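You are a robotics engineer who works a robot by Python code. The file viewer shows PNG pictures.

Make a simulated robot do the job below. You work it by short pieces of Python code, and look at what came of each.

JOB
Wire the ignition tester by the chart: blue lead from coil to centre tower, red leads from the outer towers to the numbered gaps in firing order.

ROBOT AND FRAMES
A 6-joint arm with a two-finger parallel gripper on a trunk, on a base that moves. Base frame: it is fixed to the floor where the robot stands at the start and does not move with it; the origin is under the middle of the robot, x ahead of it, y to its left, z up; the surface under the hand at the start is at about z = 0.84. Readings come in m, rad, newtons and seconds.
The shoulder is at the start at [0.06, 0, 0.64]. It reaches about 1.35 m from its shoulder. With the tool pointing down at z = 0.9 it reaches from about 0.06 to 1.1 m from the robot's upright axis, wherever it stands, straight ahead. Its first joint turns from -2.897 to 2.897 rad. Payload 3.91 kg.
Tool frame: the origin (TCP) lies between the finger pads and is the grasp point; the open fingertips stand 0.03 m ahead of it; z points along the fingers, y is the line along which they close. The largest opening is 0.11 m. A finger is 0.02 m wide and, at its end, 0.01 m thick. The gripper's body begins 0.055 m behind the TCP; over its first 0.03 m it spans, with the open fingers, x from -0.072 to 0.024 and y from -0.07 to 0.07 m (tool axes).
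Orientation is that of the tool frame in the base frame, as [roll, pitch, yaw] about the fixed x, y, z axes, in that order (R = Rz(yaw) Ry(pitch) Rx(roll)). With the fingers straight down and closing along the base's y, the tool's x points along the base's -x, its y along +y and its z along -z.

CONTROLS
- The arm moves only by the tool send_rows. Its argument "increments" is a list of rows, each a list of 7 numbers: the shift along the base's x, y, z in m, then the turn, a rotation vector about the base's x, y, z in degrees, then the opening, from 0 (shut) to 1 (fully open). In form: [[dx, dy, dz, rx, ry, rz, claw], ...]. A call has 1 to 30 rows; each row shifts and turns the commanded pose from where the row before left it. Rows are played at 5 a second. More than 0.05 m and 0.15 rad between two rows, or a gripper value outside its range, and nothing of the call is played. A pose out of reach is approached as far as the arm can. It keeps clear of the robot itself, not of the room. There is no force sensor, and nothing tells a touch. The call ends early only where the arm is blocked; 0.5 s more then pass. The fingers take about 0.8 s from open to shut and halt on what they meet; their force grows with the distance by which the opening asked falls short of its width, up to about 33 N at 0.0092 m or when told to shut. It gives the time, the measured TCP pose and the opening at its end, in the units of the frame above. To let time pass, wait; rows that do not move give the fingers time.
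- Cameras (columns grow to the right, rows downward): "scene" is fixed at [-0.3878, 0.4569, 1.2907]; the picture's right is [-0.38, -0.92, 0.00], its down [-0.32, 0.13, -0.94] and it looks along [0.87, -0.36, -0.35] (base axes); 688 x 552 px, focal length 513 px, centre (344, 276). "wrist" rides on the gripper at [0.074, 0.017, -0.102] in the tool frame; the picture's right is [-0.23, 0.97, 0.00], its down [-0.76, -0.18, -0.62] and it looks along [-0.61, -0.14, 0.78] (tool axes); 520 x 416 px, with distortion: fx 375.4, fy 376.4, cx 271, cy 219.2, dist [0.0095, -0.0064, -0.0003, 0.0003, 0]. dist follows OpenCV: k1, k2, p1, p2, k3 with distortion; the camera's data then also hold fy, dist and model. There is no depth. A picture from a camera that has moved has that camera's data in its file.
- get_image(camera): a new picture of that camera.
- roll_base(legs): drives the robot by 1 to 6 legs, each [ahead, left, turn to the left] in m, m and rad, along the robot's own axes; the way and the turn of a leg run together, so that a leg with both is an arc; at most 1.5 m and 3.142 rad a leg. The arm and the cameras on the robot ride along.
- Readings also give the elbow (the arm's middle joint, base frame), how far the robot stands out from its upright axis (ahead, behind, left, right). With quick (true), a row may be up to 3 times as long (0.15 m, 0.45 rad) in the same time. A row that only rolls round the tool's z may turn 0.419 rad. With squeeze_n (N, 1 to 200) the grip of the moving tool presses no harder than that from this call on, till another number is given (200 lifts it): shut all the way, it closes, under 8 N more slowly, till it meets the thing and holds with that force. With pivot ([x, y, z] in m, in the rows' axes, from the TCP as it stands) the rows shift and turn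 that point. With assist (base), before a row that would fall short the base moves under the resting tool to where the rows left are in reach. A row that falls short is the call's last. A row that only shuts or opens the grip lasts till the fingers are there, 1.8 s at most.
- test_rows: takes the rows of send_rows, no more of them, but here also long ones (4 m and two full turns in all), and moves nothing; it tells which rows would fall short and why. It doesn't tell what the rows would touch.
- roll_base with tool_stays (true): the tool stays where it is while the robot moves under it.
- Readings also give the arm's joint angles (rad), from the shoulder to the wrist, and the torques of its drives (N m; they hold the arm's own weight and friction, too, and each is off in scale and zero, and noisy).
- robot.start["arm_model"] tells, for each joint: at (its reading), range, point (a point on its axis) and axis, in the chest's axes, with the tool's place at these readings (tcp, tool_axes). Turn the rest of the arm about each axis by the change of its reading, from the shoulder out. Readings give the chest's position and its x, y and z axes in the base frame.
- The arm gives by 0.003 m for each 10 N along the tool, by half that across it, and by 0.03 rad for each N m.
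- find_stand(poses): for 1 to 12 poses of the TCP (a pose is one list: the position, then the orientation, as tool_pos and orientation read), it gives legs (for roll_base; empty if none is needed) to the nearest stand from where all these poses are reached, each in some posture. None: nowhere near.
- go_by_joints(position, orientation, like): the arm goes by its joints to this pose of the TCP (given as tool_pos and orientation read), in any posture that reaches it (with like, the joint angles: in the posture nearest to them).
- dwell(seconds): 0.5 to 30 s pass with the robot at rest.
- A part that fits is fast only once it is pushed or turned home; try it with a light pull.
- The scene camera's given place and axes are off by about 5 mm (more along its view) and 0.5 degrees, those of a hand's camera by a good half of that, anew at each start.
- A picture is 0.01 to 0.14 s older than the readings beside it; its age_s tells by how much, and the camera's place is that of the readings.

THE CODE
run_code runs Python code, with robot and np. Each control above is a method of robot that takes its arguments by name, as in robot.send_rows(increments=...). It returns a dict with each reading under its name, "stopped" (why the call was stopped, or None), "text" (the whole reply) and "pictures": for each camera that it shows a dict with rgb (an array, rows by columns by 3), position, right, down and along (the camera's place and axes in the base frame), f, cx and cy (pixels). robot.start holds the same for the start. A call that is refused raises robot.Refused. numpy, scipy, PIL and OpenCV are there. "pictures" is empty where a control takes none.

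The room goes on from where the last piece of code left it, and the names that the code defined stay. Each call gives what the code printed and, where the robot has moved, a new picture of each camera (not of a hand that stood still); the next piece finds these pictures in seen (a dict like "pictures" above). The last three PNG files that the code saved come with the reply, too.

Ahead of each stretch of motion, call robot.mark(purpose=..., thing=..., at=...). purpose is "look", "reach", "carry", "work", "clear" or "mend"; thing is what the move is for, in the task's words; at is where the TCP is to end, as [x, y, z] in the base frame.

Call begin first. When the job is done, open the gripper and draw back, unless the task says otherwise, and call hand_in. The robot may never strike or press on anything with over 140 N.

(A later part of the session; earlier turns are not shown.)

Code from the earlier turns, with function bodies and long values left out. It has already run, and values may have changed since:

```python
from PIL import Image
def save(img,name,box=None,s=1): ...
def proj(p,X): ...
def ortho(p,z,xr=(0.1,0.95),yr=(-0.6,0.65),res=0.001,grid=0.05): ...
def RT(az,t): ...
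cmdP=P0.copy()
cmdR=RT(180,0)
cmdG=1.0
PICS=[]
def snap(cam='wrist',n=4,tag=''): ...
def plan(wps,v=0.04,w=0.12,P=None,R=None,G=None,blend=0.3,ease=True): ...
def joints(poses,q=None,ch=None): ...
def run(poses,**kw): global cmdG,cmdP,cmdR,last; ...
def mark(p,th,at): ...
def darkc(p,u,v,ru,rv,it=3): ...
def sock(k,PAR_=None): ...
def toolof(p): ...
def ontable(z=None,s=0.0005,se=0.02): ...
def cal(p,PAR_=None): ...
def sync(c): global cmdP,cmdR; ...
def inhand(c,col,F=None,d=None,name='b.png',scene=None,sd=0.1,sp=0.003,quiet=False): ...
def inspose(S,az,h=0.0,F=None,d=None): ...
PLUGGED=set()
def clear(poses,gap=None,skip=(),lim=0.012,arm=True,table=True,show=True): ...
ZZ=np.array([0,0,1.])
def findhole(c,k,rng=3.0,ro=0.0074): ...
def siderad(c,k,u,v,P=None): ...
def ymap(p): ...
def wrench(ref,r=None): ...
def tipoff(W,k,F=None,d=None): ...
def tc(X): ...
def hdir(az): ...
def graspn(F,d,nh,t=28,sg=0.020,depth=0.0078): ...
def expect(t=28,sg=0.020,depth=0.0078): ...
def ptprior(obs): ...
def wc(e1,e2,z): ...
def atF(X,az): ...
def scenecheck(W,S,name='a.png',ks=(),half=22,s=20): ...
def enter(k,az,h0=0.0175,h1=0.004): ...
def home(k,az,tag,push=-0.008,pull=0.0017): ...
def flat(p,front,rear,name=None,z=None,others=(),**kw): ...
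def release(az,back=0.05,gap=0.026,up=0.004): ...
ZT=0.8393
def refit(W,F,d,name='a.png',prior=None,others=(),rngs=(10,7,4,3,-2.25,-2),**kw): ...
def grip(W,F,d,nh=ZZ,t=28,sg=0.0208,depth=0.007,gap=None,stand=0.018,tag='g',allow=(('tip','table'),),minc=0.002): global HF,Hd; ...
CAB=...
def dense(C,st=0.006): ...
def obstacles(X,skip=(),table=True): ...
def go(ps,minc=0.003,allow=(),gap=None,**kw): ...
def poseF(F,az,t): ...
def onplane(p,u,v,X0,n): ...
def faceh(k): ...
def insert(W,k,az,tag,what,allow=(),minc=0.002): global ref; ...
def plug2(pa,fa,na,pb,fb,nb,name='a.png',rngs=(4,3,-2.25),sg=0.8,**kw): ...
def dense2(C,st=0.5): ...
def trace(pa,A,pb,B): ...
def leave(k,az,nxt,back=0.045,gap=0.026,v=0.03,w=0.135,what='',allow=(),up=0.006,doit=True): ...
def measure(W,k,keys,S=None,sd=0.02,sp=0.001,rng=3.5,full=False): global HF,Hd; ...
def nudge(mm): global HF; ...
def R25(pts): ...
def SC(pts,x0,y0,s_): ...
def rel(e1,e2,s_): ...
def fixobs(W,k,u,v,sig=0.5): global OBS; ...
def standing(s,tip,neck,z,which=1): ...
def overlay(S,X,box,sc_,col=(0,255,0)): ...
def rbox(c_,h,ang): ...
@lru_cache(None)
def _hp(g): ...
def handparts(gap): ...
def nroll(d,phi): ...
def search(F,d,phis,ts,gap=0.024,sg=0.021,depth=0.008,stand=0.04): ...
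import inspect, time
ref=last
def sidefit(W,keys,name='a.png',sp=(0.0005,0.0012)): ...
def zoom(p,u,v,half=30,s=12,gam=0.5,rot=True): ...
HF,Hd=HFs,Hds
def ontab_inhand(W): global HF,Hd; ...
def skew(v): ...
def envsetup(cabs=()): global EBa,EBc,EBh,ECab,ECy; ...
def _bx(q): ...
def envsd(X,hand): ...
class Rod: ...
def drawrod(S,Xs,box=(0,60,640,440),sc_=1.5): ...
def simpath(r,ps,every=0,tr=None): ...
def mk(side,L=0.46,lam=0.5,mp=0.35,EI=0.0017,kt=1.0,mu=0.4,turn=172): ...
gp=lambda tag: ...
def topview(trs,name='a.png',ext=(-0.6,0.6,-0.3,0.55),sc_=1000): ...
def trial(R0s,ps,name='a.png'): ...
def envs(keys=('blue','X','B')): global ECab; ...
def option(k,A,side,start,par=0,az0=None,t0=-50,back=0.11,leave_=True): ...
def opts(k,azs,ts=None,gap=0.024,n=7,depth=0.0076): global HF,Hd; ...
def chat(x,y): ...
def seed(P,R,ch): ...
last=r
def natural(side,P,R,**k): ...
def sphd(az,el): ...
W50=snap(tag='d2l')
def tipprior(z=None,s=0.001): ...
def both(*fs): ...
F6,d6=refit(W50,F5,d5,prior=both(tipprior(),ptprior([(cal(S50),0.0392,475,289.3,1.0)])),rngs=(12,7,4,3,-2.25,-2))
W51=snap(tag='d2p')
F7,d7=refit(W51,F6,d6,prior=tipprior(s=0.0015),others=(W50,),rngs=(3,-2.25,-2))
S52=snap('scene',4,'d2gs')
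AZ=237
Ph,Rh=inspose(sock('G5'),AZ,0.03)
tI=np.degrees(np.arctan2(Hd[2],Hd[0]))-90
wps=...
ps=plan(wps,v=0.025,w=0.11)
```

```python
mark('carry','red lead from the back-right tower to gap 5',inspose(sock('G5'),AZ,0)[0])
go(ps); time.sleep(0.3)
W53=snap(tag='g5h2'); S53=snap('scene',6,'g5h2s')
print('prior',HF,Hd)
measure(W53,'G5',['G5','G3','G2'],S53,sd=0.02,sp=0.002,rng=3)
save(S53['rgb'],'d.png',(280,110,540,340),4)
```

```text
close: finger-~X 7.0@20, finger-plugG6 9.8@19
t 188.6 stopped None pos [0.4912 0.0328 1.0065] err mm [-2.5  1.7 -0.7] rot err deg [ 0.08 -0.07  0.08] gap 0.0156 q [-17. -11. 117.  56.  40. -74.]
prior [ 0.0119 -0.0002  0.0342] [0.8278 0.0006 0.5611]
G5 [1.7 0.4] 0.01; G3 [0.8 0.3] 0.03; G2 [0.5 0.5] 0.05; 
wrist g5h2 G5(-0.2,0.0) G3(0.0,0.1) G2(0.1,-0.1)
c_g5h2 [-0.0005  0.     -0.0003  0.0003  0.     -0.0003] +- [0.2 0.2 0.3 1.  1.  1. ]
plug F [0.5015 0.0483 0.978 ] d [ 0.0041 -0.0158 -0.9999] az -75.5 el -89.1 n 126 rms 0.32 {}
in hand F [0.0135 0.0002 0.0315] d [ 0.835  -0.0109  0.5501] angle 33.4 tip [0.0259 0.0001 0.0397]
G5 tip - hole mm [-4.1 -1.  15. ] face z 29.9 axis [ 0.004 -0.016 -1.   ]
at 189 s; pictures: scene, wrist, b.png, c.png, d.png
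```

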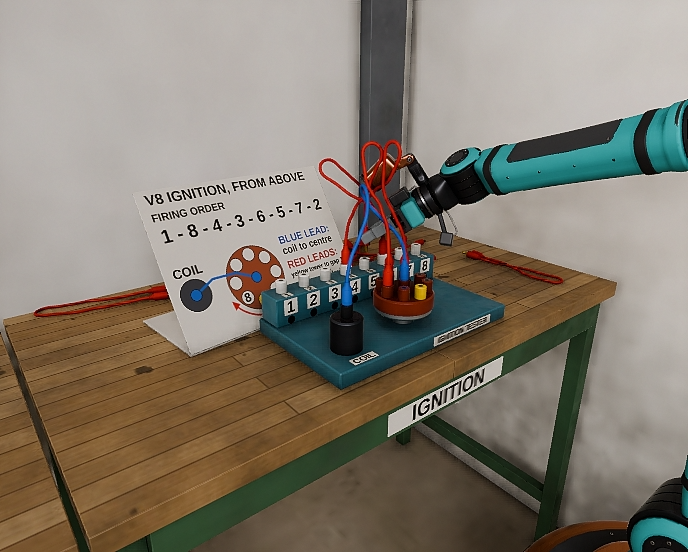

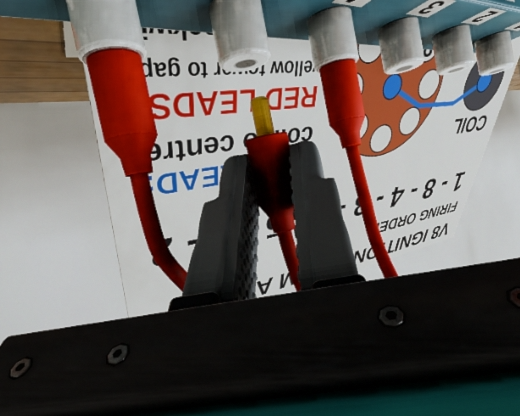

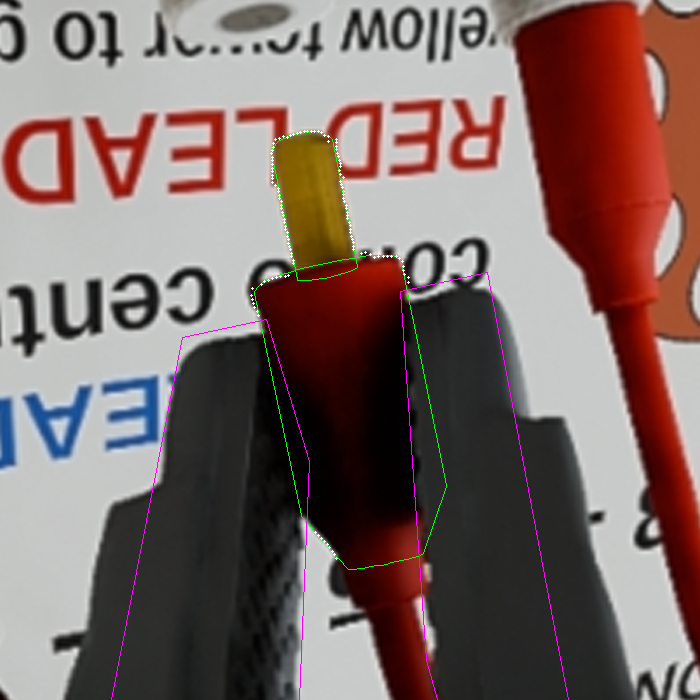

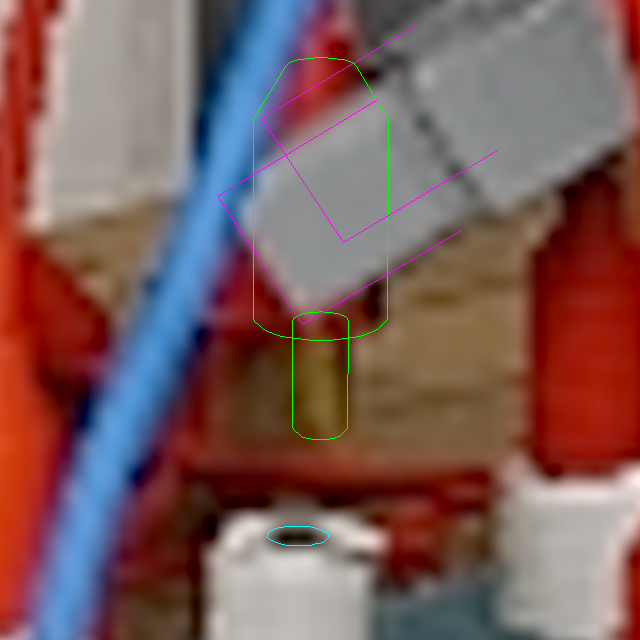

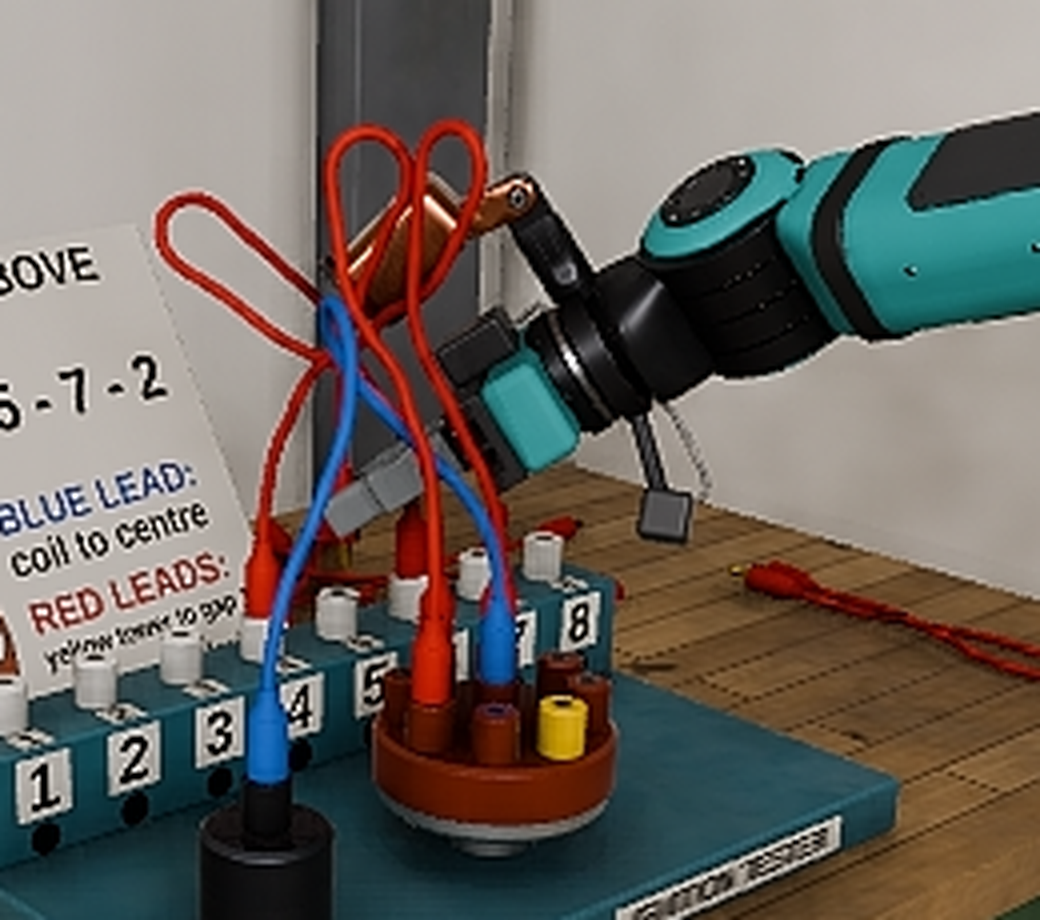

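```python
S53=snap('scene',12,'g5h2s2'); sc=cal(S53); c=cal(W53); Pt,Rt=toolof(c)
uv=proj(sc,[Pt+Rt@(HF+Hd*0.008),Pt+Rt@(np.array([0.0119,-0.0002,0.0342])+Hd*0.008),sock('G5')]); print(uv)
u0,v0=int(round(uv[0,0])),int(round(uv[0,1])); im=S53['rgb'].astype(float)
print('cols',np.arange(u0-6,u0+7))
for v in range(v0-3,v0+4): print(v,(im[v,u0-6:u0+7]@[0.3,0.59,0.11]).round().astype(int),(im[v,u0-6:u0+7,2]).astype(int))
print('hole',darkc(sc,uv[2,0],uv[2,1],3,1.5))
Image.fromarray(zoom(S53,u0,v0,half=16,s=24,gam=0.7,rot=False)).save('a.png')
```

```text
[[365.5107 248.0451]
 [364.0158 247.9735]
 [364.1055 257.7322]]
cols [360 361 362 363 364 365 366 367 368 369 370 371 372]
245 [20 20 16 20 19 49 26 21 49 50 91 80 80] [ 0  0  0  0  0 18  0  0 20 20 58 43 42]
246 [20 11 15 22 28 55 61 17 89 81 84 78 77] [ 2  0  0  0  0 16 22  0 57 48 49 41 39]
247 [20 14 30 25 34 57 48 18 80 74 78 74 79] [ 2  0 12  2  1 14  5  0 47 41 43 38 42]
248 [22 22 32 33 38 56 63 26 59 51 59 69 79] [ 1  3 12  8  4 12 18  0 27 20 27 36 46]
249 [31 30 34 34 28 55 66 32 66 64 68 61 53] [ 8  8 12 10  0 11 19  0 34 34 38 30 21]
250 [34 31 41 32 30 56 69 36 58 53 49 55 61] [ 9  8 18  8  0 15 24  0 26 23 19 24 29]
251 [32 33 39 38 32 35 61 43 62 61 66 68 66] [ 7 10 16 14  3  0 20  4 28 30 34 36 34]
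hole (np.float64(364.07365927209673), np.float64(257.44443872911046))
at 189 s; pictures: a.png
```

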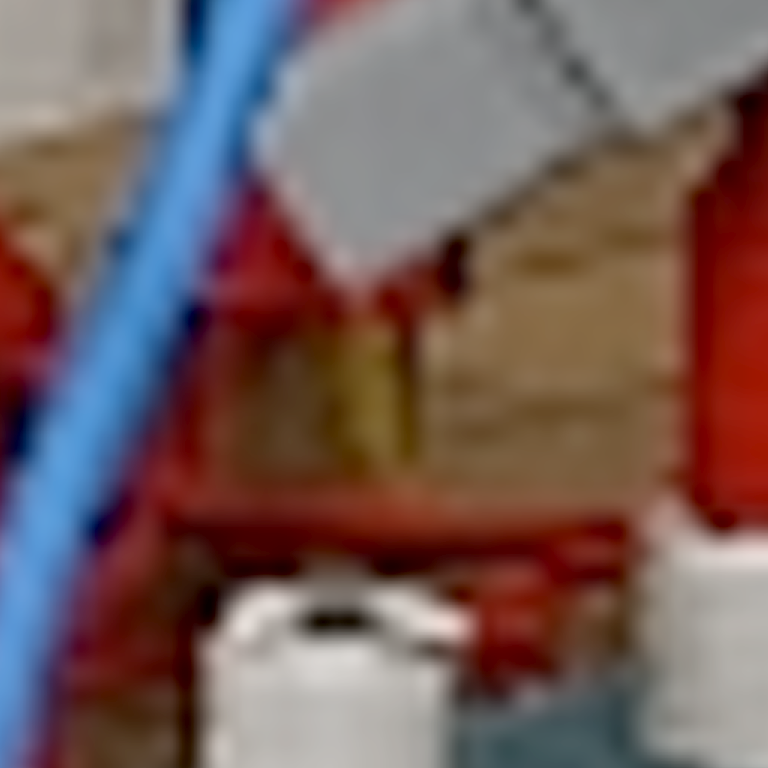

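```python
Hd[1]*=0.4; Hd/=np.linalg.norm(Hd); HF[1]=0.0001; tipoff(W53,'G5')
W54=insert(W53,'G5',AZ,'g5s','red plug into gap 5',allow=[('tip','G5')])
```

```text
G5 tip - hole mm [-4.1 -1.1 15. ] face z 29.9 axis [-0.001 -0.012 -1.   ]
sync [-2.1  1.5 -0.4] [ 0.09 -0.09  0.12]
close: body-plugT5 4.8@7, finger-plugG6 5.7@8, tip-G5 8.1@8, orange-~X 8.1@8, finger-~X 9.3@2
t 190.9 stopped None pos [0.4964 0.0325 0.9825] err mm [ 0.8 -0.6  1.7] rot err deg [0.44 0.38 0.29] gap 0.0156 q [-16. -10. 119.  61.  39. -79.]
force [-3.   3.6  6.4] face mm 5.8
t 191.9 stopped None pos [0.4953 0.0325 0.9759] err mm [-0.3 -0.6  7.1] rot err deg [ 1.25 -0.47  0.2 ] gap 0.0156 q [-16.  -9. 120.  64.  39. -82.]
force [ 0.2  6.9 24.2]
G5 tip - hole mm [  0.5   0.3 -14.5] face z 0.4 axis [ 0.008  0.022 -1.   ]
t 192.6 stopped None pos [0.4958 0.033  0.9768] err mm [ 0.2 -0.1 -1.7] rot err deg [0.23 0.37 0.27] gap 0.0156 q [-16.  -9. 119.  61.  39. -80.]
force [-4.3 -0.2 -0.9]
G5 tip - hole mm [ -0.1  -0.1 -14.5] face z 0.4 axis [-0.007  0.004 -1.   ]
at 193 s; pictures: scene, wrist, b.png
```

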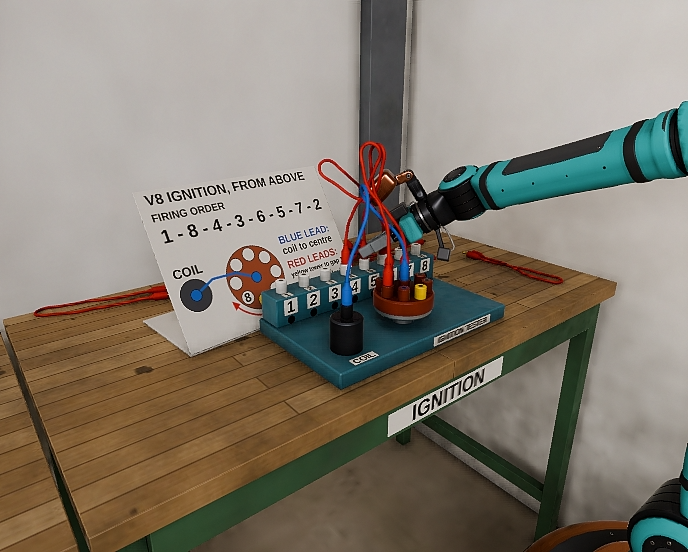

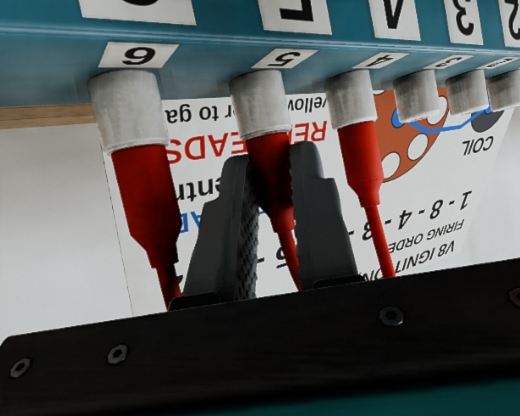

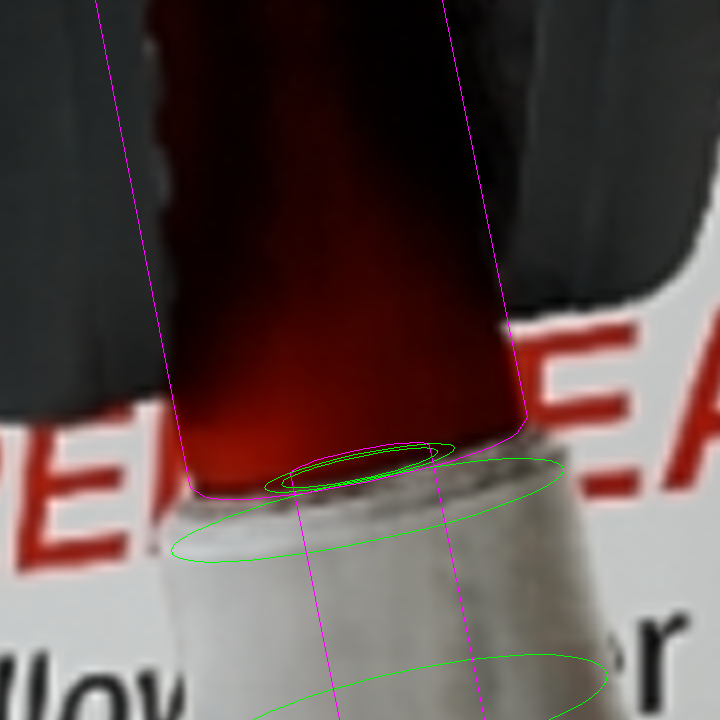

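```python
r=run([(cmdP+[0,0,0.0018],cmdR,0)]); print(wrench(ref),'face %.1f'%(faceh('G5')*1000))
src=inspect.getsource(home).replace('pull=0.0017','pull=0.003'); exec(src)
src=inspect.getsource(release).replace('0.0012','0.002'); exec(src)
S54=snap('scene',8,'g5ss')
a=ortho(cal(PICS[4]),ZT+0.006,xr=(0.42,0.78),yr=(-0.52,-0.28),res=0.0004)
b=ortho(cal(S54),ZT+0.005,xr=(0.42,0.78),yr=(-0.52,-0.28),res=0.0004)
Image.fromarray(np.hstack([a,b])).save('a.png')
```

```text
t 193.1 stopped None pos [0.4959 0.0331 0.9769] err mm [ 0.3  0.  -3.4] rot err deg [0.08 0.46 0.22] gap 0.0156 q [-16.  -9. 119.  61.  39. -79.]
[-2.4  1.1 -7.3] face 0.1
at 193 s; pictures: scene, wrist, a.png
```

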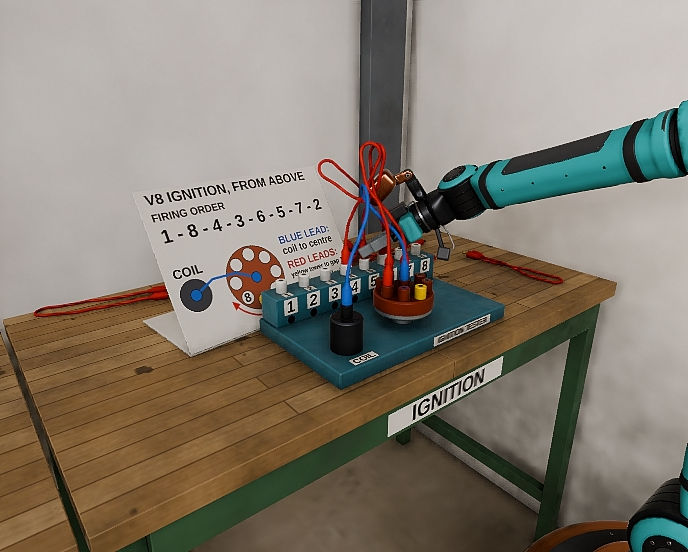

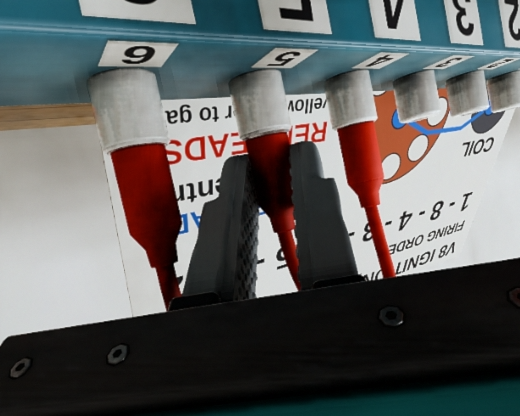

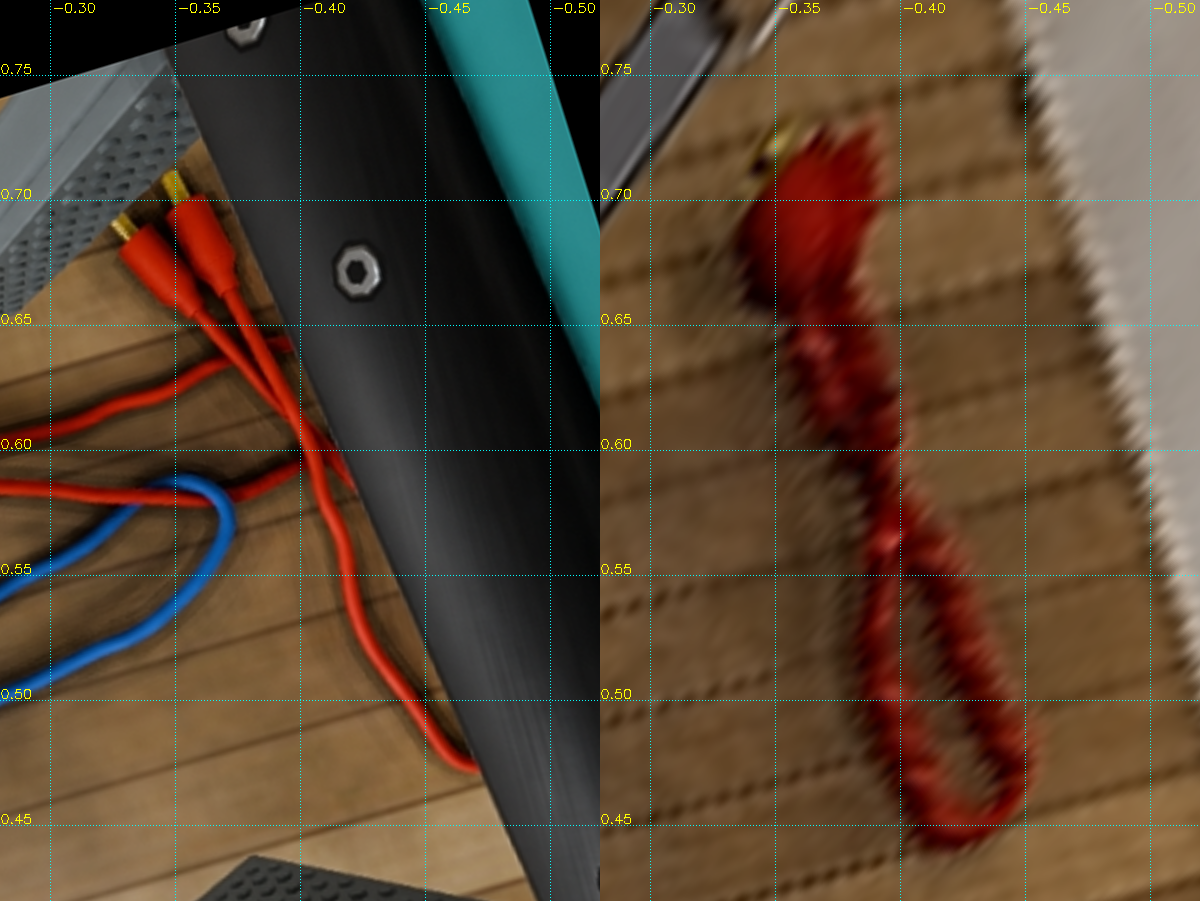

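```python
PLUGGED.add('G5')
Fe=np.array([0.699,-0.352,ZT+0.0084]); de=hdir(14)
Pg,Rg,n=graspn(Fe,de,ZZ,26,0.021,0.0074); g=0.022/0.11
ps0=leave('G5',AZ,None,back=0.075,gap=0.0222,up=0.012)
nxt=[(wc(0.16,0.02,1.02),RT(225,-40),g),(wc(0.27,0.06,1.03),RT(130,-5),g),(wc(0.37,0.15,0.99),RT(50,18),g),(Pg+n*0.055,Rg,g)]
ps=ps0+plan(nxt,P=ps0[-1][0],G=g,v=0.035,w=0.14,ease=False)
print(len(ps0),len(ps)); b=clear(ps,lim=0.02); print(np.degrees(joints(ps)).round(0)[::3],np.degrees(joints(ps))[-1].round(0))
```

```text
7 38
close: tip-plugG5 -1.2@0, finger-plugG6 2.0@1, body-plugT5 4.7@2, tip-G5 5.6@0, finger-plugG5 6.7@0, orange-~X 7.1@0, finger-~X 7.3@1, tip-plugG6 8.0@2, tip-G6 12.7@3, tip-~X 14.0@3, body-~X 14.5@0, tip-plugG4 18.5@1
[[-16.  -9. 119.  61.  39. -80.]
 [-14. -12. 121.  61.  41. -80.]
 [-10. -15. 123.  60.  45. -82.]
 [ -6. -19. 118.  30.  52. -50.]
 [ -7. -18. 115.  15.  53. -18.]
 [ -8. -15. 111.   4.  60.   9.]
 [ -7. -11. 106.  -2.  69.  33.]
 [ -6.  -6. 101.  -4.  80.  52.]
 [ -2.  -2.  98.   1.  81.  70.]
 [  2.   0.  97.   7.  79.  87.]
 [  6.   3.  96.  12.  75. 105.]
 [  8.   4.  96.  16.  68. 123.]
 [ 11.   6.  99.  15.  55. 141.]] [ 12.   7.  99.  14.  51. 147.]
at 193 s; pictures: none, as the robot has not moved
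```

```python
mark('clear','red plug in gap 5',ps0[-1][0])
go(ps[:9],allow=[('tip','plugG5'),('tip','G5')],minc=0.0015)
mark('reach','red lead for gap 7',Pg)
go(ps[9:]); time.sleep(0.3)
W55=snap(tag='e1p'); S55=snap('scene',6,'e1ps')
save(W55['rgb'],'a.png',(160,60,400,300),4); save(S55['rgb'],'b.png',(280,110,540,340),4)
```

```text
close: tip-plugG5 -1.2@0, finger-plugG6 2.0@1, body-plugT5 4.7@2, tip-G5 5.6@0, finger-plugG5 6.7@0, orange-~X 7.1@0, finger-~X 7.3@1, tip-plugG6 8.0@2
t 195.8 stopped None pos [ 0.4374 -0.0915  1.0138] err mm [ 1.7 -0.4  1.9] rot err deg [ 0.13  0.18 -0.23] gap 0.0225 q [ -7. -19. 119.  38.  50. -58.]
close: 
t 202.8 stopped None pos [ 0.6749 -0.3579  0.9278] err mm [0.1 0.1 1.6] rot err deg [-0.17  0.12 -0.14] gap 0.0225 q [ 12.   7.  99.  14.  51. 148.]
at 203 s; pictures: scene, wrist, a.png, b.png
```

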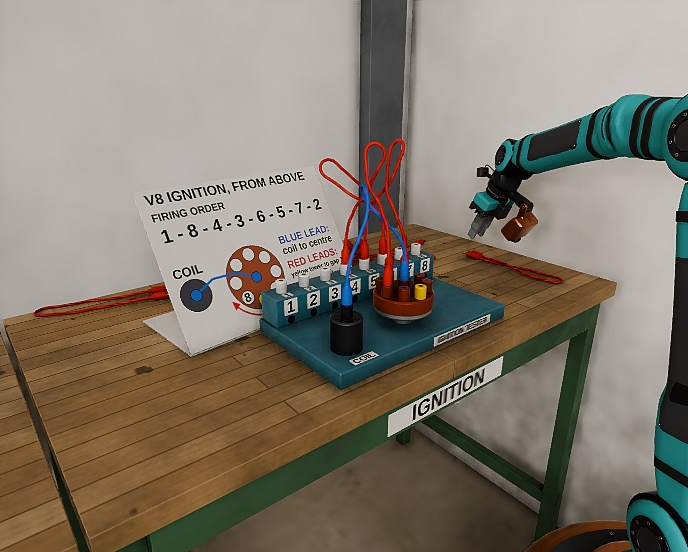

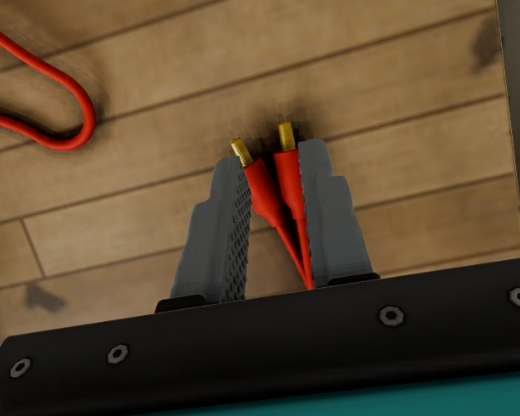

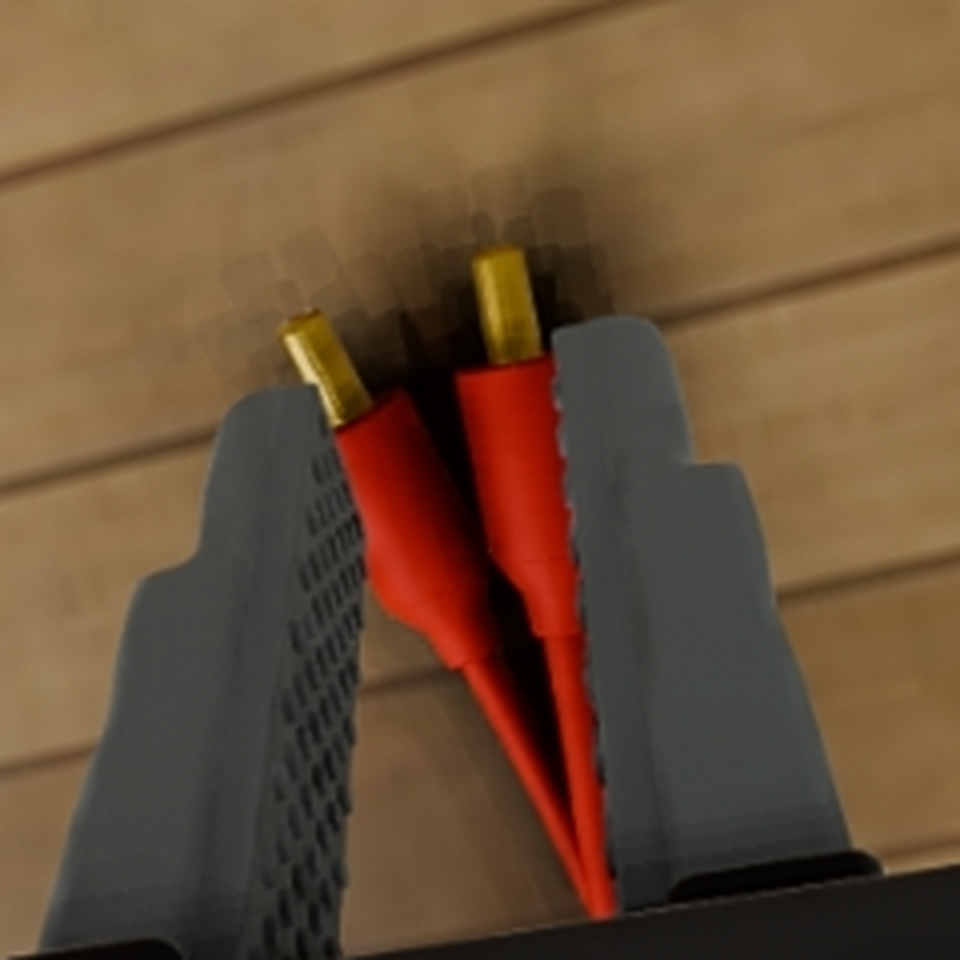

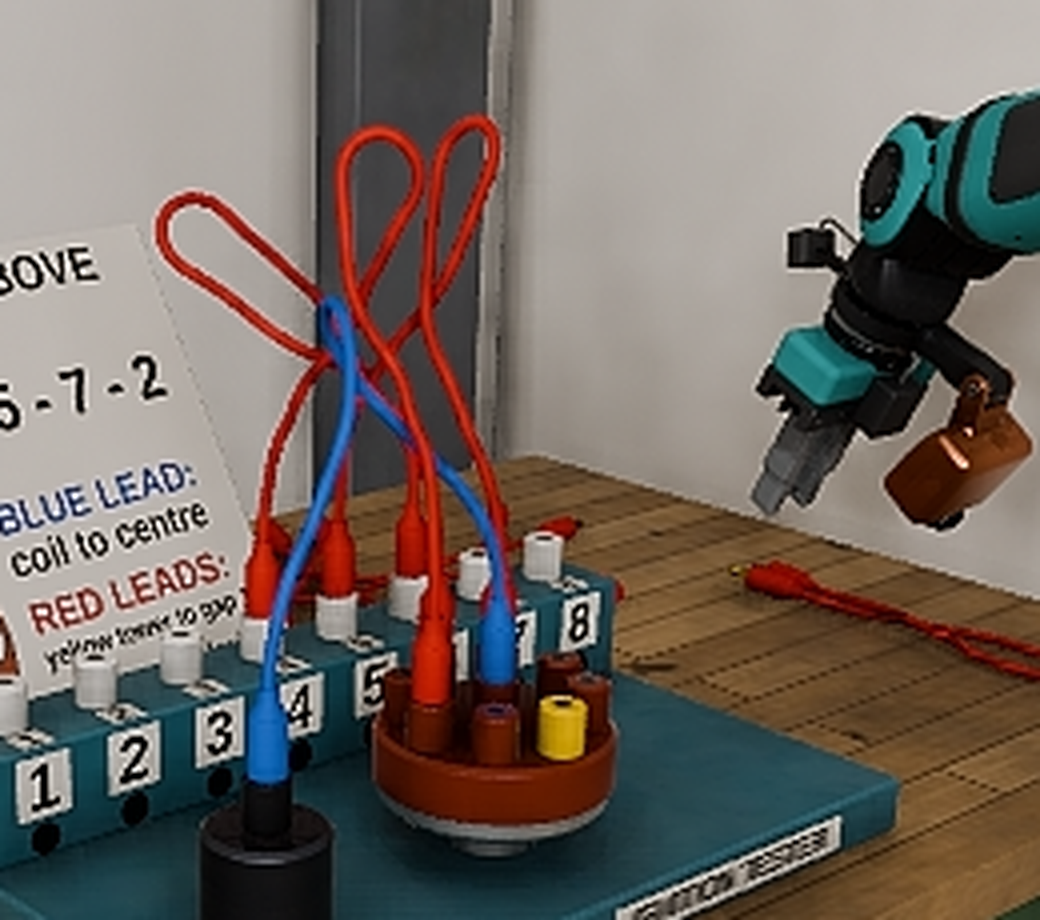

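```python
c=cal(W55); f4=lambda x,y:SC([(x,y)],160,60,4)[0]
Fr,dr=flat(c,f4(514,363),f4(562,635),name='a.png',rngs=(3,-2.25,-2))
Fl,dl=flat(c,f4(360,412),f4(472,660),name='b.png',rngs=(3,-2.25,-2))
lat=np.cross(ZZ,dr)
for s_ in(-0.015,0,0.01,0.021,0.026): X=Fl-dl*s_; print(s_,'along %.1f lateral %.1f'%((X-Fr)@dr*1000,(X-Fr)@lat*1000))
```

```text
plug F [ 0.6919 -0.3586  0.8477] d [0.9756 0.2197 0.0007] az 12.7 el 0.0 n 114 rms 0.26 {}
plug F [ 0.6841 -0.3356  0.8477] d [ 0.8728  0.4882 -0.0002] az 29.2 el -0.0 n 62 rms 0.21 {}
-0.015 along 11.9 lateral 28.3
0 along -2.5 lateral 24.1
0.01 along -12.1 lateral 21.2
0.021 along -22.6 lateral 18.1
0.026 along -27.4 lateral 16.7
at 203 s; pictures: a.png, b.png
```

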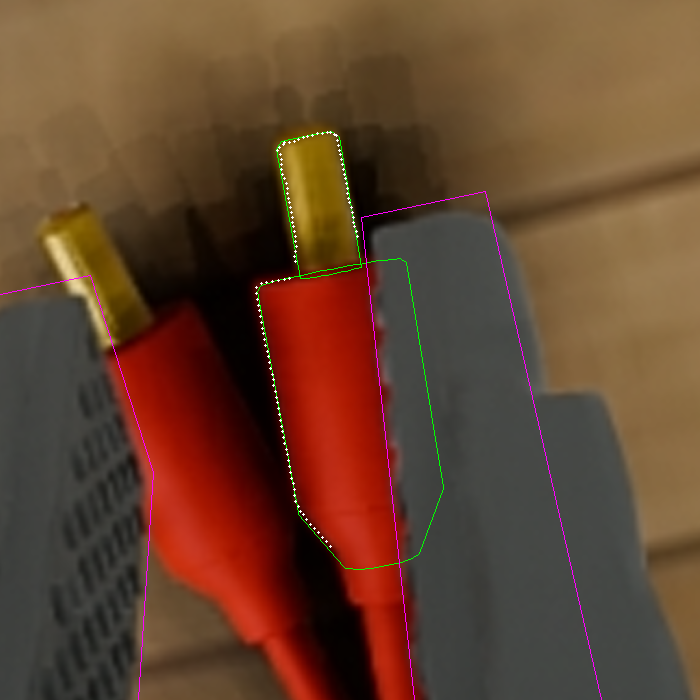

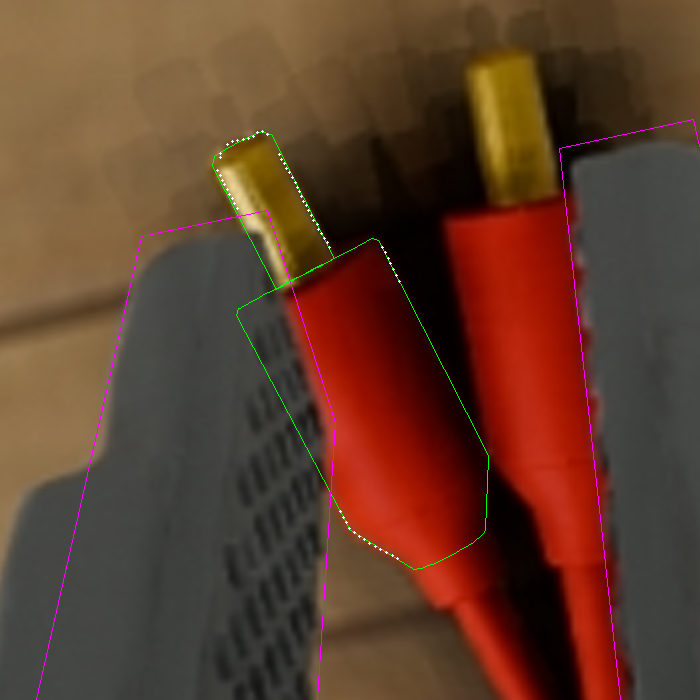

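```python
sync(cal(W55))
Pg,Rg,n=graspn(Fr,dr,ZZ,26,0.0211,0.0066)
Pa=Pg+dr*0.0240-lat*0.0015; g0=0.020/0.11
mark('reach','red lead for gap 7',Pg)
ps=plan([(Pa+n*0.016,Rg,g0),(Pa,Rg,g0)],v=0.014,w=0.06,blend=0.1)+[(Pa,Rg,g0)]
ps+=[(Pa,Rg,g/0.11) for g in(0.033,0.046,0.058)]+[(Pa,Rg,0.030/0.11)]+[(Pa+(Pg+n*0.001-Pa)*k,Rg,0.024/0.11) for k in(0.3,0.7,1)]
ref=last; go(ps,allow=[('tip','table')]); print(wrench(ref))
W56=snap(tag='e1q'); save(W56['rgb'],'b.png',(130,50,400,300),3.5)
```

```text
sync [0.5 0.1 1.8] [-0.11  0.14 -0.18]
close: tip-table 1.8@5
t 206.5 stopped None pos [ 0.6683 -0.3658  0.8708] err mm [ 0.9 -1.7 -2.2] rot err deg [ 0.32 -0.37  0.2 ] gap 0.0237 q [ 12.   8. 105.  16.  45. 146.]
[ 2.2 -0.8  0.7]
at 207 s; pictures: scene, wrist, b.png
```

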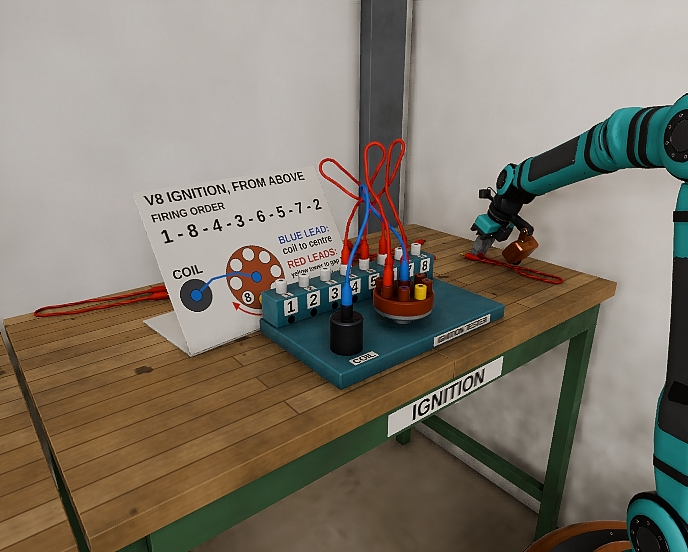

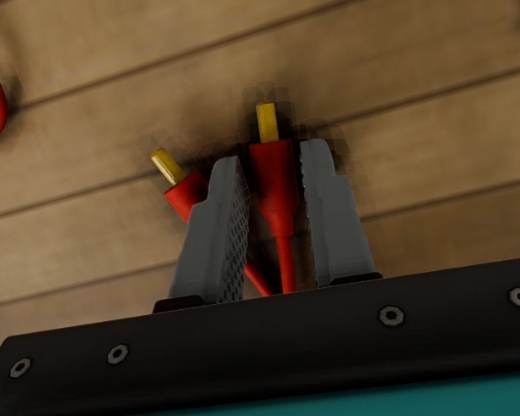

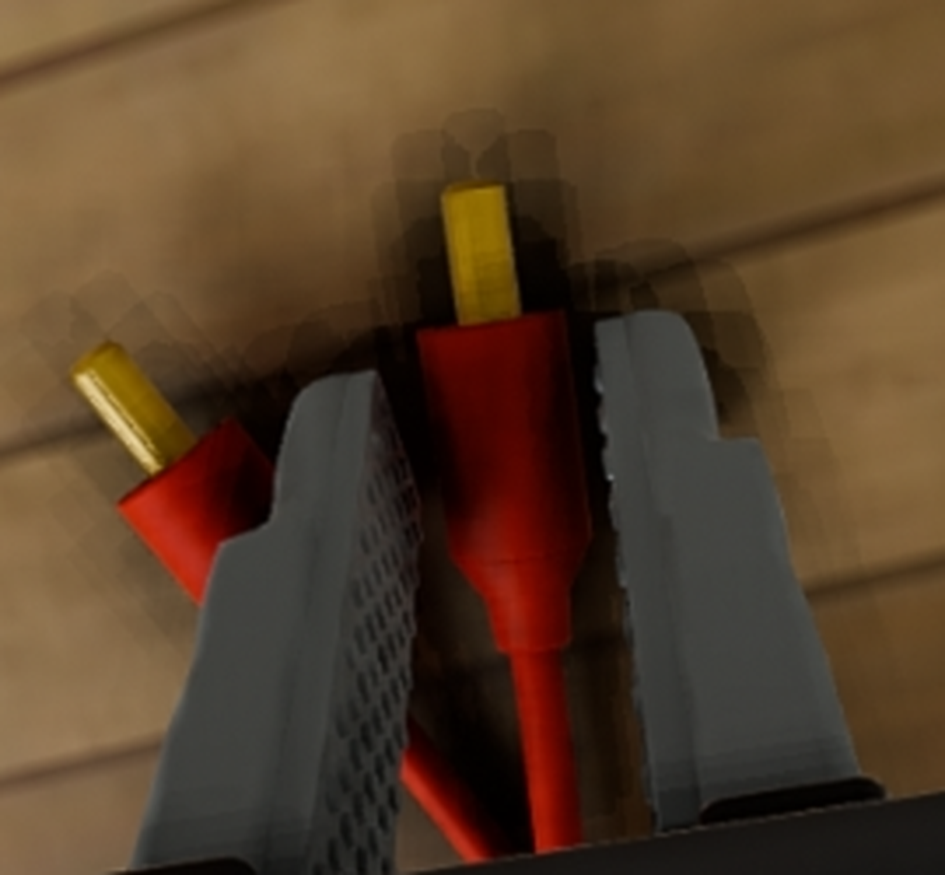

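```python
Fr2,dr2=refit(W56,Fr,dr,prior=ontable(ZT,s=0.0003,se=0.008),name=None); print(Fr2-Fr)
sync(cal(W56)); Pg,Rg,n=graspn(Fr2,dr2,ZZ,26,0.0211,0.0076); print((Pg-cmdP)*1000)
ref=last; go([(Pg,Rg,cmdG),(Pg,Rg,cmdG),(Pg,Rg,0)],allow=[('tip','table')]); print(wrench(ref))
W57=snap(tag='e1g'); HF,Hd=expect(26,0.0211,0.0076); print(HF); ontab_inhand(W57)
_=inhand(cal(W57),'red',sd=0.04,sp=0.0015,name='b.png')
```

```text
plug F [ 0.6913 -0.3614  0.8477] d [0.9876 0.1567 0.0027] az 9.0 el 0.2 n 119 rms 0.23 {}
[-0.0005 -0.0028 -0.    ]
sync [ 0.6 -1.7 -0.8] [ 0.22 -0.3   0.17]
[-1.4319  0.4465 -1.2843]
close: tip-table 0.8@0
t 207.5 stopped None pos [ 0.6675 -0.3631  0.8705] err mm [ 0.9  2.2 -0.4] rot err deg [ 0.02 -0.32  0.19] gap 0.0154 q [ 12.   7. 105.  13.  43. 151.]
[0.7 4.1 4.4]
[0.0123 0.     0.0319]
plug F [ 0.692  -0.3592  0.8477] d [ 0.9839  0.1786 -0.0032] az 10.3 el -0.2 n 115 rms 0.24 {}
in hand [ 0.0117 -0.0003  0.0322] [ 0.8937 -0.0055  0.4487] angle 26.7
plug F [ 0.6919 -0.359   0.8463] d [ 0.9826  0.1814 -0.041 ] az 10.5 el -2.3 n 114 rms 0.21 {}
in hand F [ 0.0109 -0.0004  0.0334] d [ 0.8759 -0.0214  0.4821] angle 28.8 tip [ 0.0239 -0.0008  0.0406]
at 208 s; pictures: scene, wrist, b.png
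```

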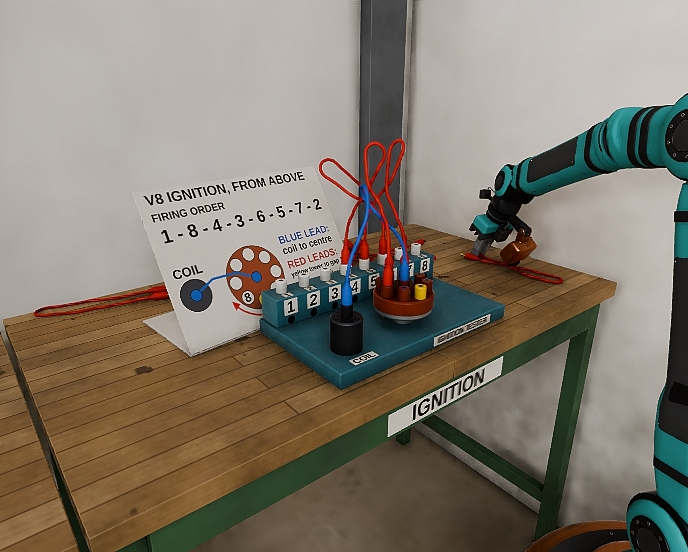

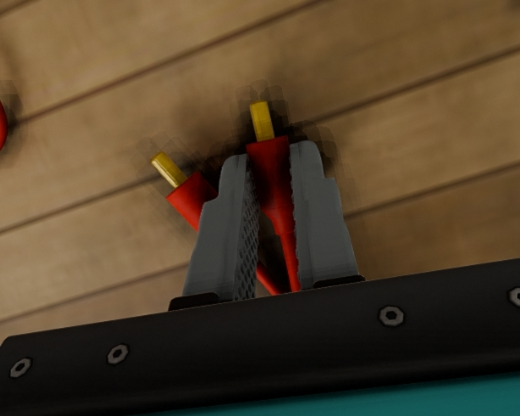

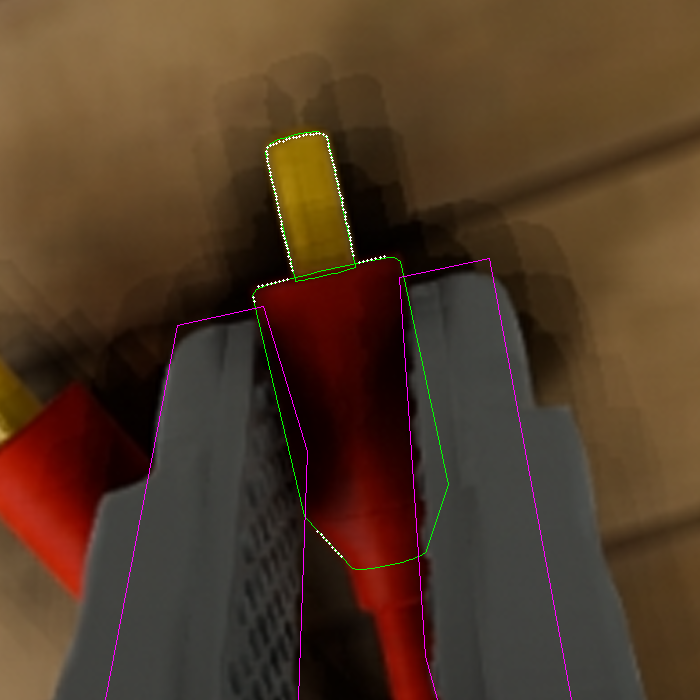

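```python
sc=cal(S55); nD=np.cross(sock('G5')-sock('T5'),ZZ); nD/=np.linalg.norm(nD)
pts=SC([(498,570),(495,510),(470,420),(432,330),(430,240),(440,155),(472,120),(495,160),(470,240),(425,310),(385,360),(350,430),(340,490),(338,520)],280,110,4)
CAB['D']=np.array([onplane(sc,u,v,sock('T5'),nD) for u,v in pts]); print(np.array([tc(c) for c in CAB['D'][::2]]))
envs(('blue','X','B','D'))
PS=[dict(lam=0.5,mp=0.35,EI=0.0024,mu=0.12),dict(lam=0.7,mp=0.27,EI=0.0021,mu=0.2),dict(lam=0.5,mp=0.35,EI=0.0021,mu=0.35)]
R0s=[mk(1,L=0.47,turn=200,**k).start(cmdP,cmdR) for k in PS]; R0s[0].say('start'); print(tc(Fl))
AZ=292; Ph,Rh=inspose(sock('G7'),AZ,0.03); Pi,_=inspose(sock('G7'),AZ,0)
wps=[(cmdP+[0,0,0.035],cmdR,0),(*poseF(wc(0.44,0.17,1.04),55,5),0),(*poseF(wc(0.41,0.12,1.11),135,-20),0),(*poseF(wc(0.39,0.11,1.10),215,-40),0),(*poseF(wc(0.34,0.145,1.03),280,-52),0),(Ph+hdir(AZ)*0.09+[0,0,0.015],Rh,0),(Ph,Rh,0)]
ps=plan(wps,v=0.03,w=0.135); print(len(ps)); clear(ps+[(Pi,Rh,0.24)],lim=0.02); print(np.degrees(joints(ps)).round(0)[::5], np.degrees(joints(ps))[:,4].max())
rs,trs=trial(R0s,ps+[(Pi,Rh,0)])
```

```text
[[0.029 0.03  0.037]
 [0.028 0.052 0.104]
 [0.027 0.081 0.183]
 [0.028 0.057 0.238]
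 [0.028 0.056 0.186]
 [0.026 0.109 0.123]
 [0.025 0.139 0.052]]
start free plug [ 0.423  0.201 -0.103] az 29 el 1 apex [ 0.465  0.165 -0.103]
[ 0.444  0.204 -0.103]
46
close: tip-G7 4.3@46, tip-table 15.7@0
[[  12.    7.  104.   13.   45.  152.]
 [  11.    9.   87.    8.   76.  128.]
 [   8.    9.   78.   -1.   90.   96.]
 [   5.    5.   80.  -10.   86.   63.]
 [   5.   -1.   86.   -8.   73.   27.]
 [  11.   -6.   93.   14.   62.  -21.]
 [  17.   -3.   94.   39.   72.  -69.]
 [  17.    7.   89.   48.   95. -100.]
 [   9.   11.   91.   53.  106. -115.]
 [  -1.    8.   99.   58.  100. -116.]] 106.44633875804661
 free plug [ 0.218  0.083 -0.098] az 346 el -72 apex [ 0.211 -0.007  0.155]
 free plug [ 0.221  0.125 -0.1  ] az 354 el -53 apex [ 0.192 -0.012  0.122]
 free plug [ 0.218  0.126 -0.099] az 4 el -60 apex [0.22  0.01  0.135]
at 208 s; pictures: a.png
```

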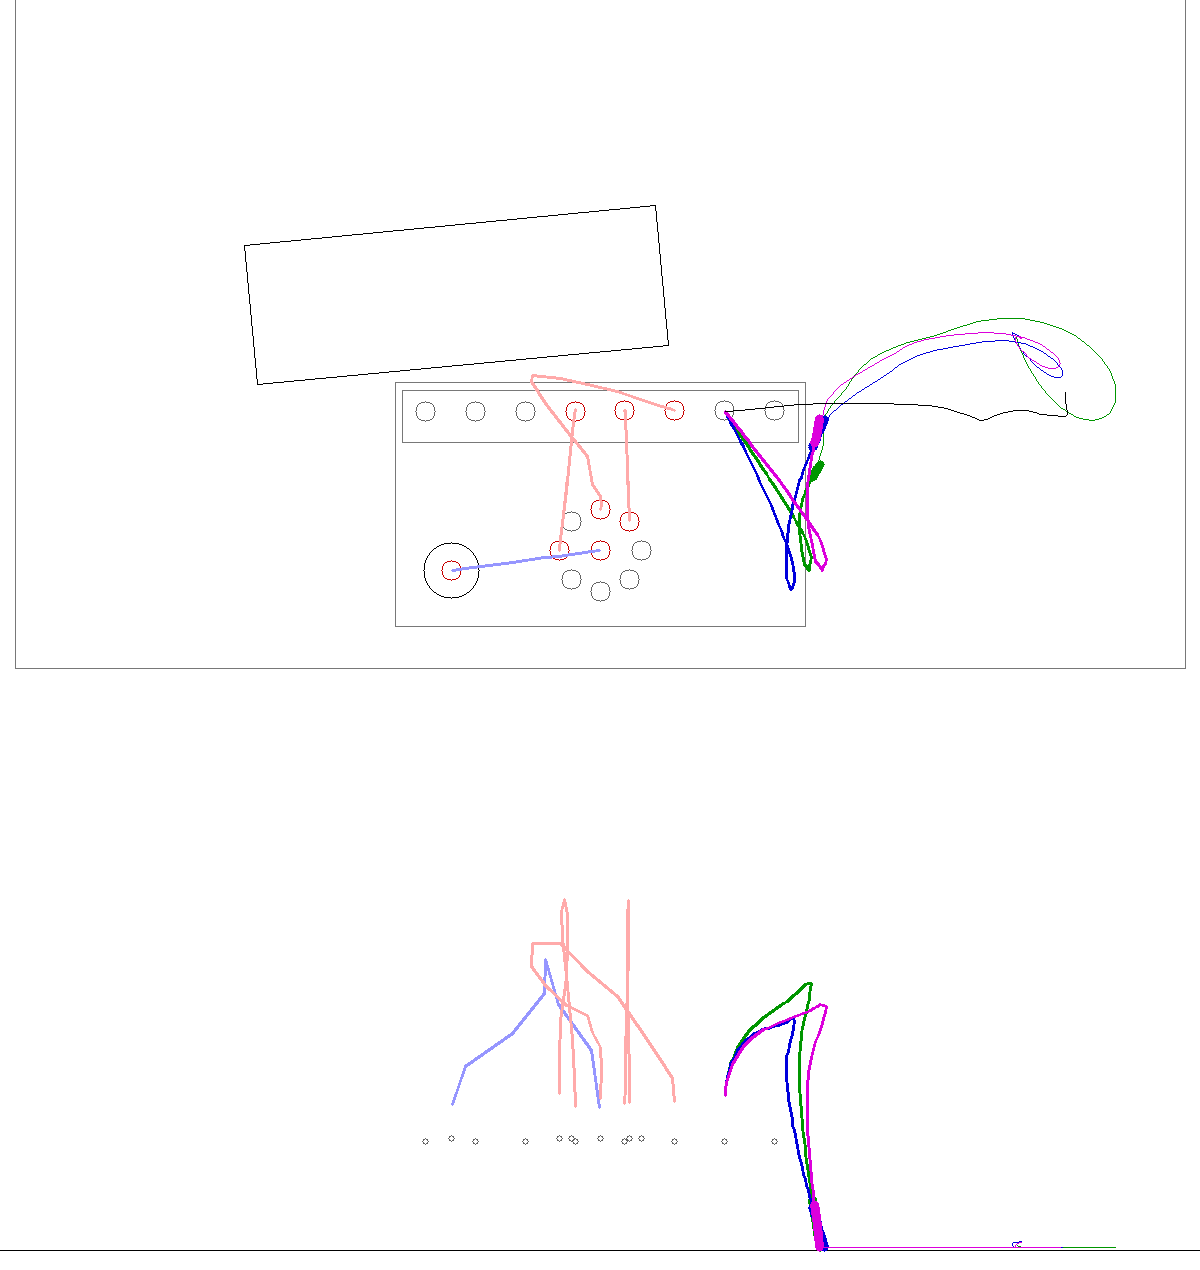

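```python
AZ=290; Ph,Rh=inspose(sock('G7'),AZ,0.03); Pi,_=inspose(sock('G7'),AZ,0)
wps=[(cmdP+[0,0,0.035],cmdR,0),(*poseF(wc(0.44,0.14,1.05),55,5),0),(*poseF(wc(0.42,0.07,1.125),135,-20),0),(*poseF(wc(0.41,0.06,1.11),215,-40),0),(*poseF(wc(0.36,0.075,1.04),278,-52),0),(*poseF(wc(0.22,0.10,1.0),288,-60),0),(Ph,Rh,0)]
ps=plan(wps,v=0.03,w=0.135); print(len(ps)); clear(ps+[(Pi,Rh,0.24)],lim=0.02); print(np.degrees(joints(ps))[:,4].max())
rs,trs=trial(R0s,ps+[(Pi,Rh,0)])
```

```text
47
close: tip-G7 4.3@47, tip-table 15.7@0
105.87114094550147
 free plug [ 0.218  0.052 -0.098] az 317 el -77 apex [ 0.202 -0.008  0.164]
 free plug [ 0.226  0.077 -0.099] az 326 el -58 apex [ 0.148 -0.021  0.133]
 free plug [ 0.219  0.08  -0.098] az 343 el -72 apex [ 0.205 -0.012  0.154]
at 208 s; pictures: a.png
```

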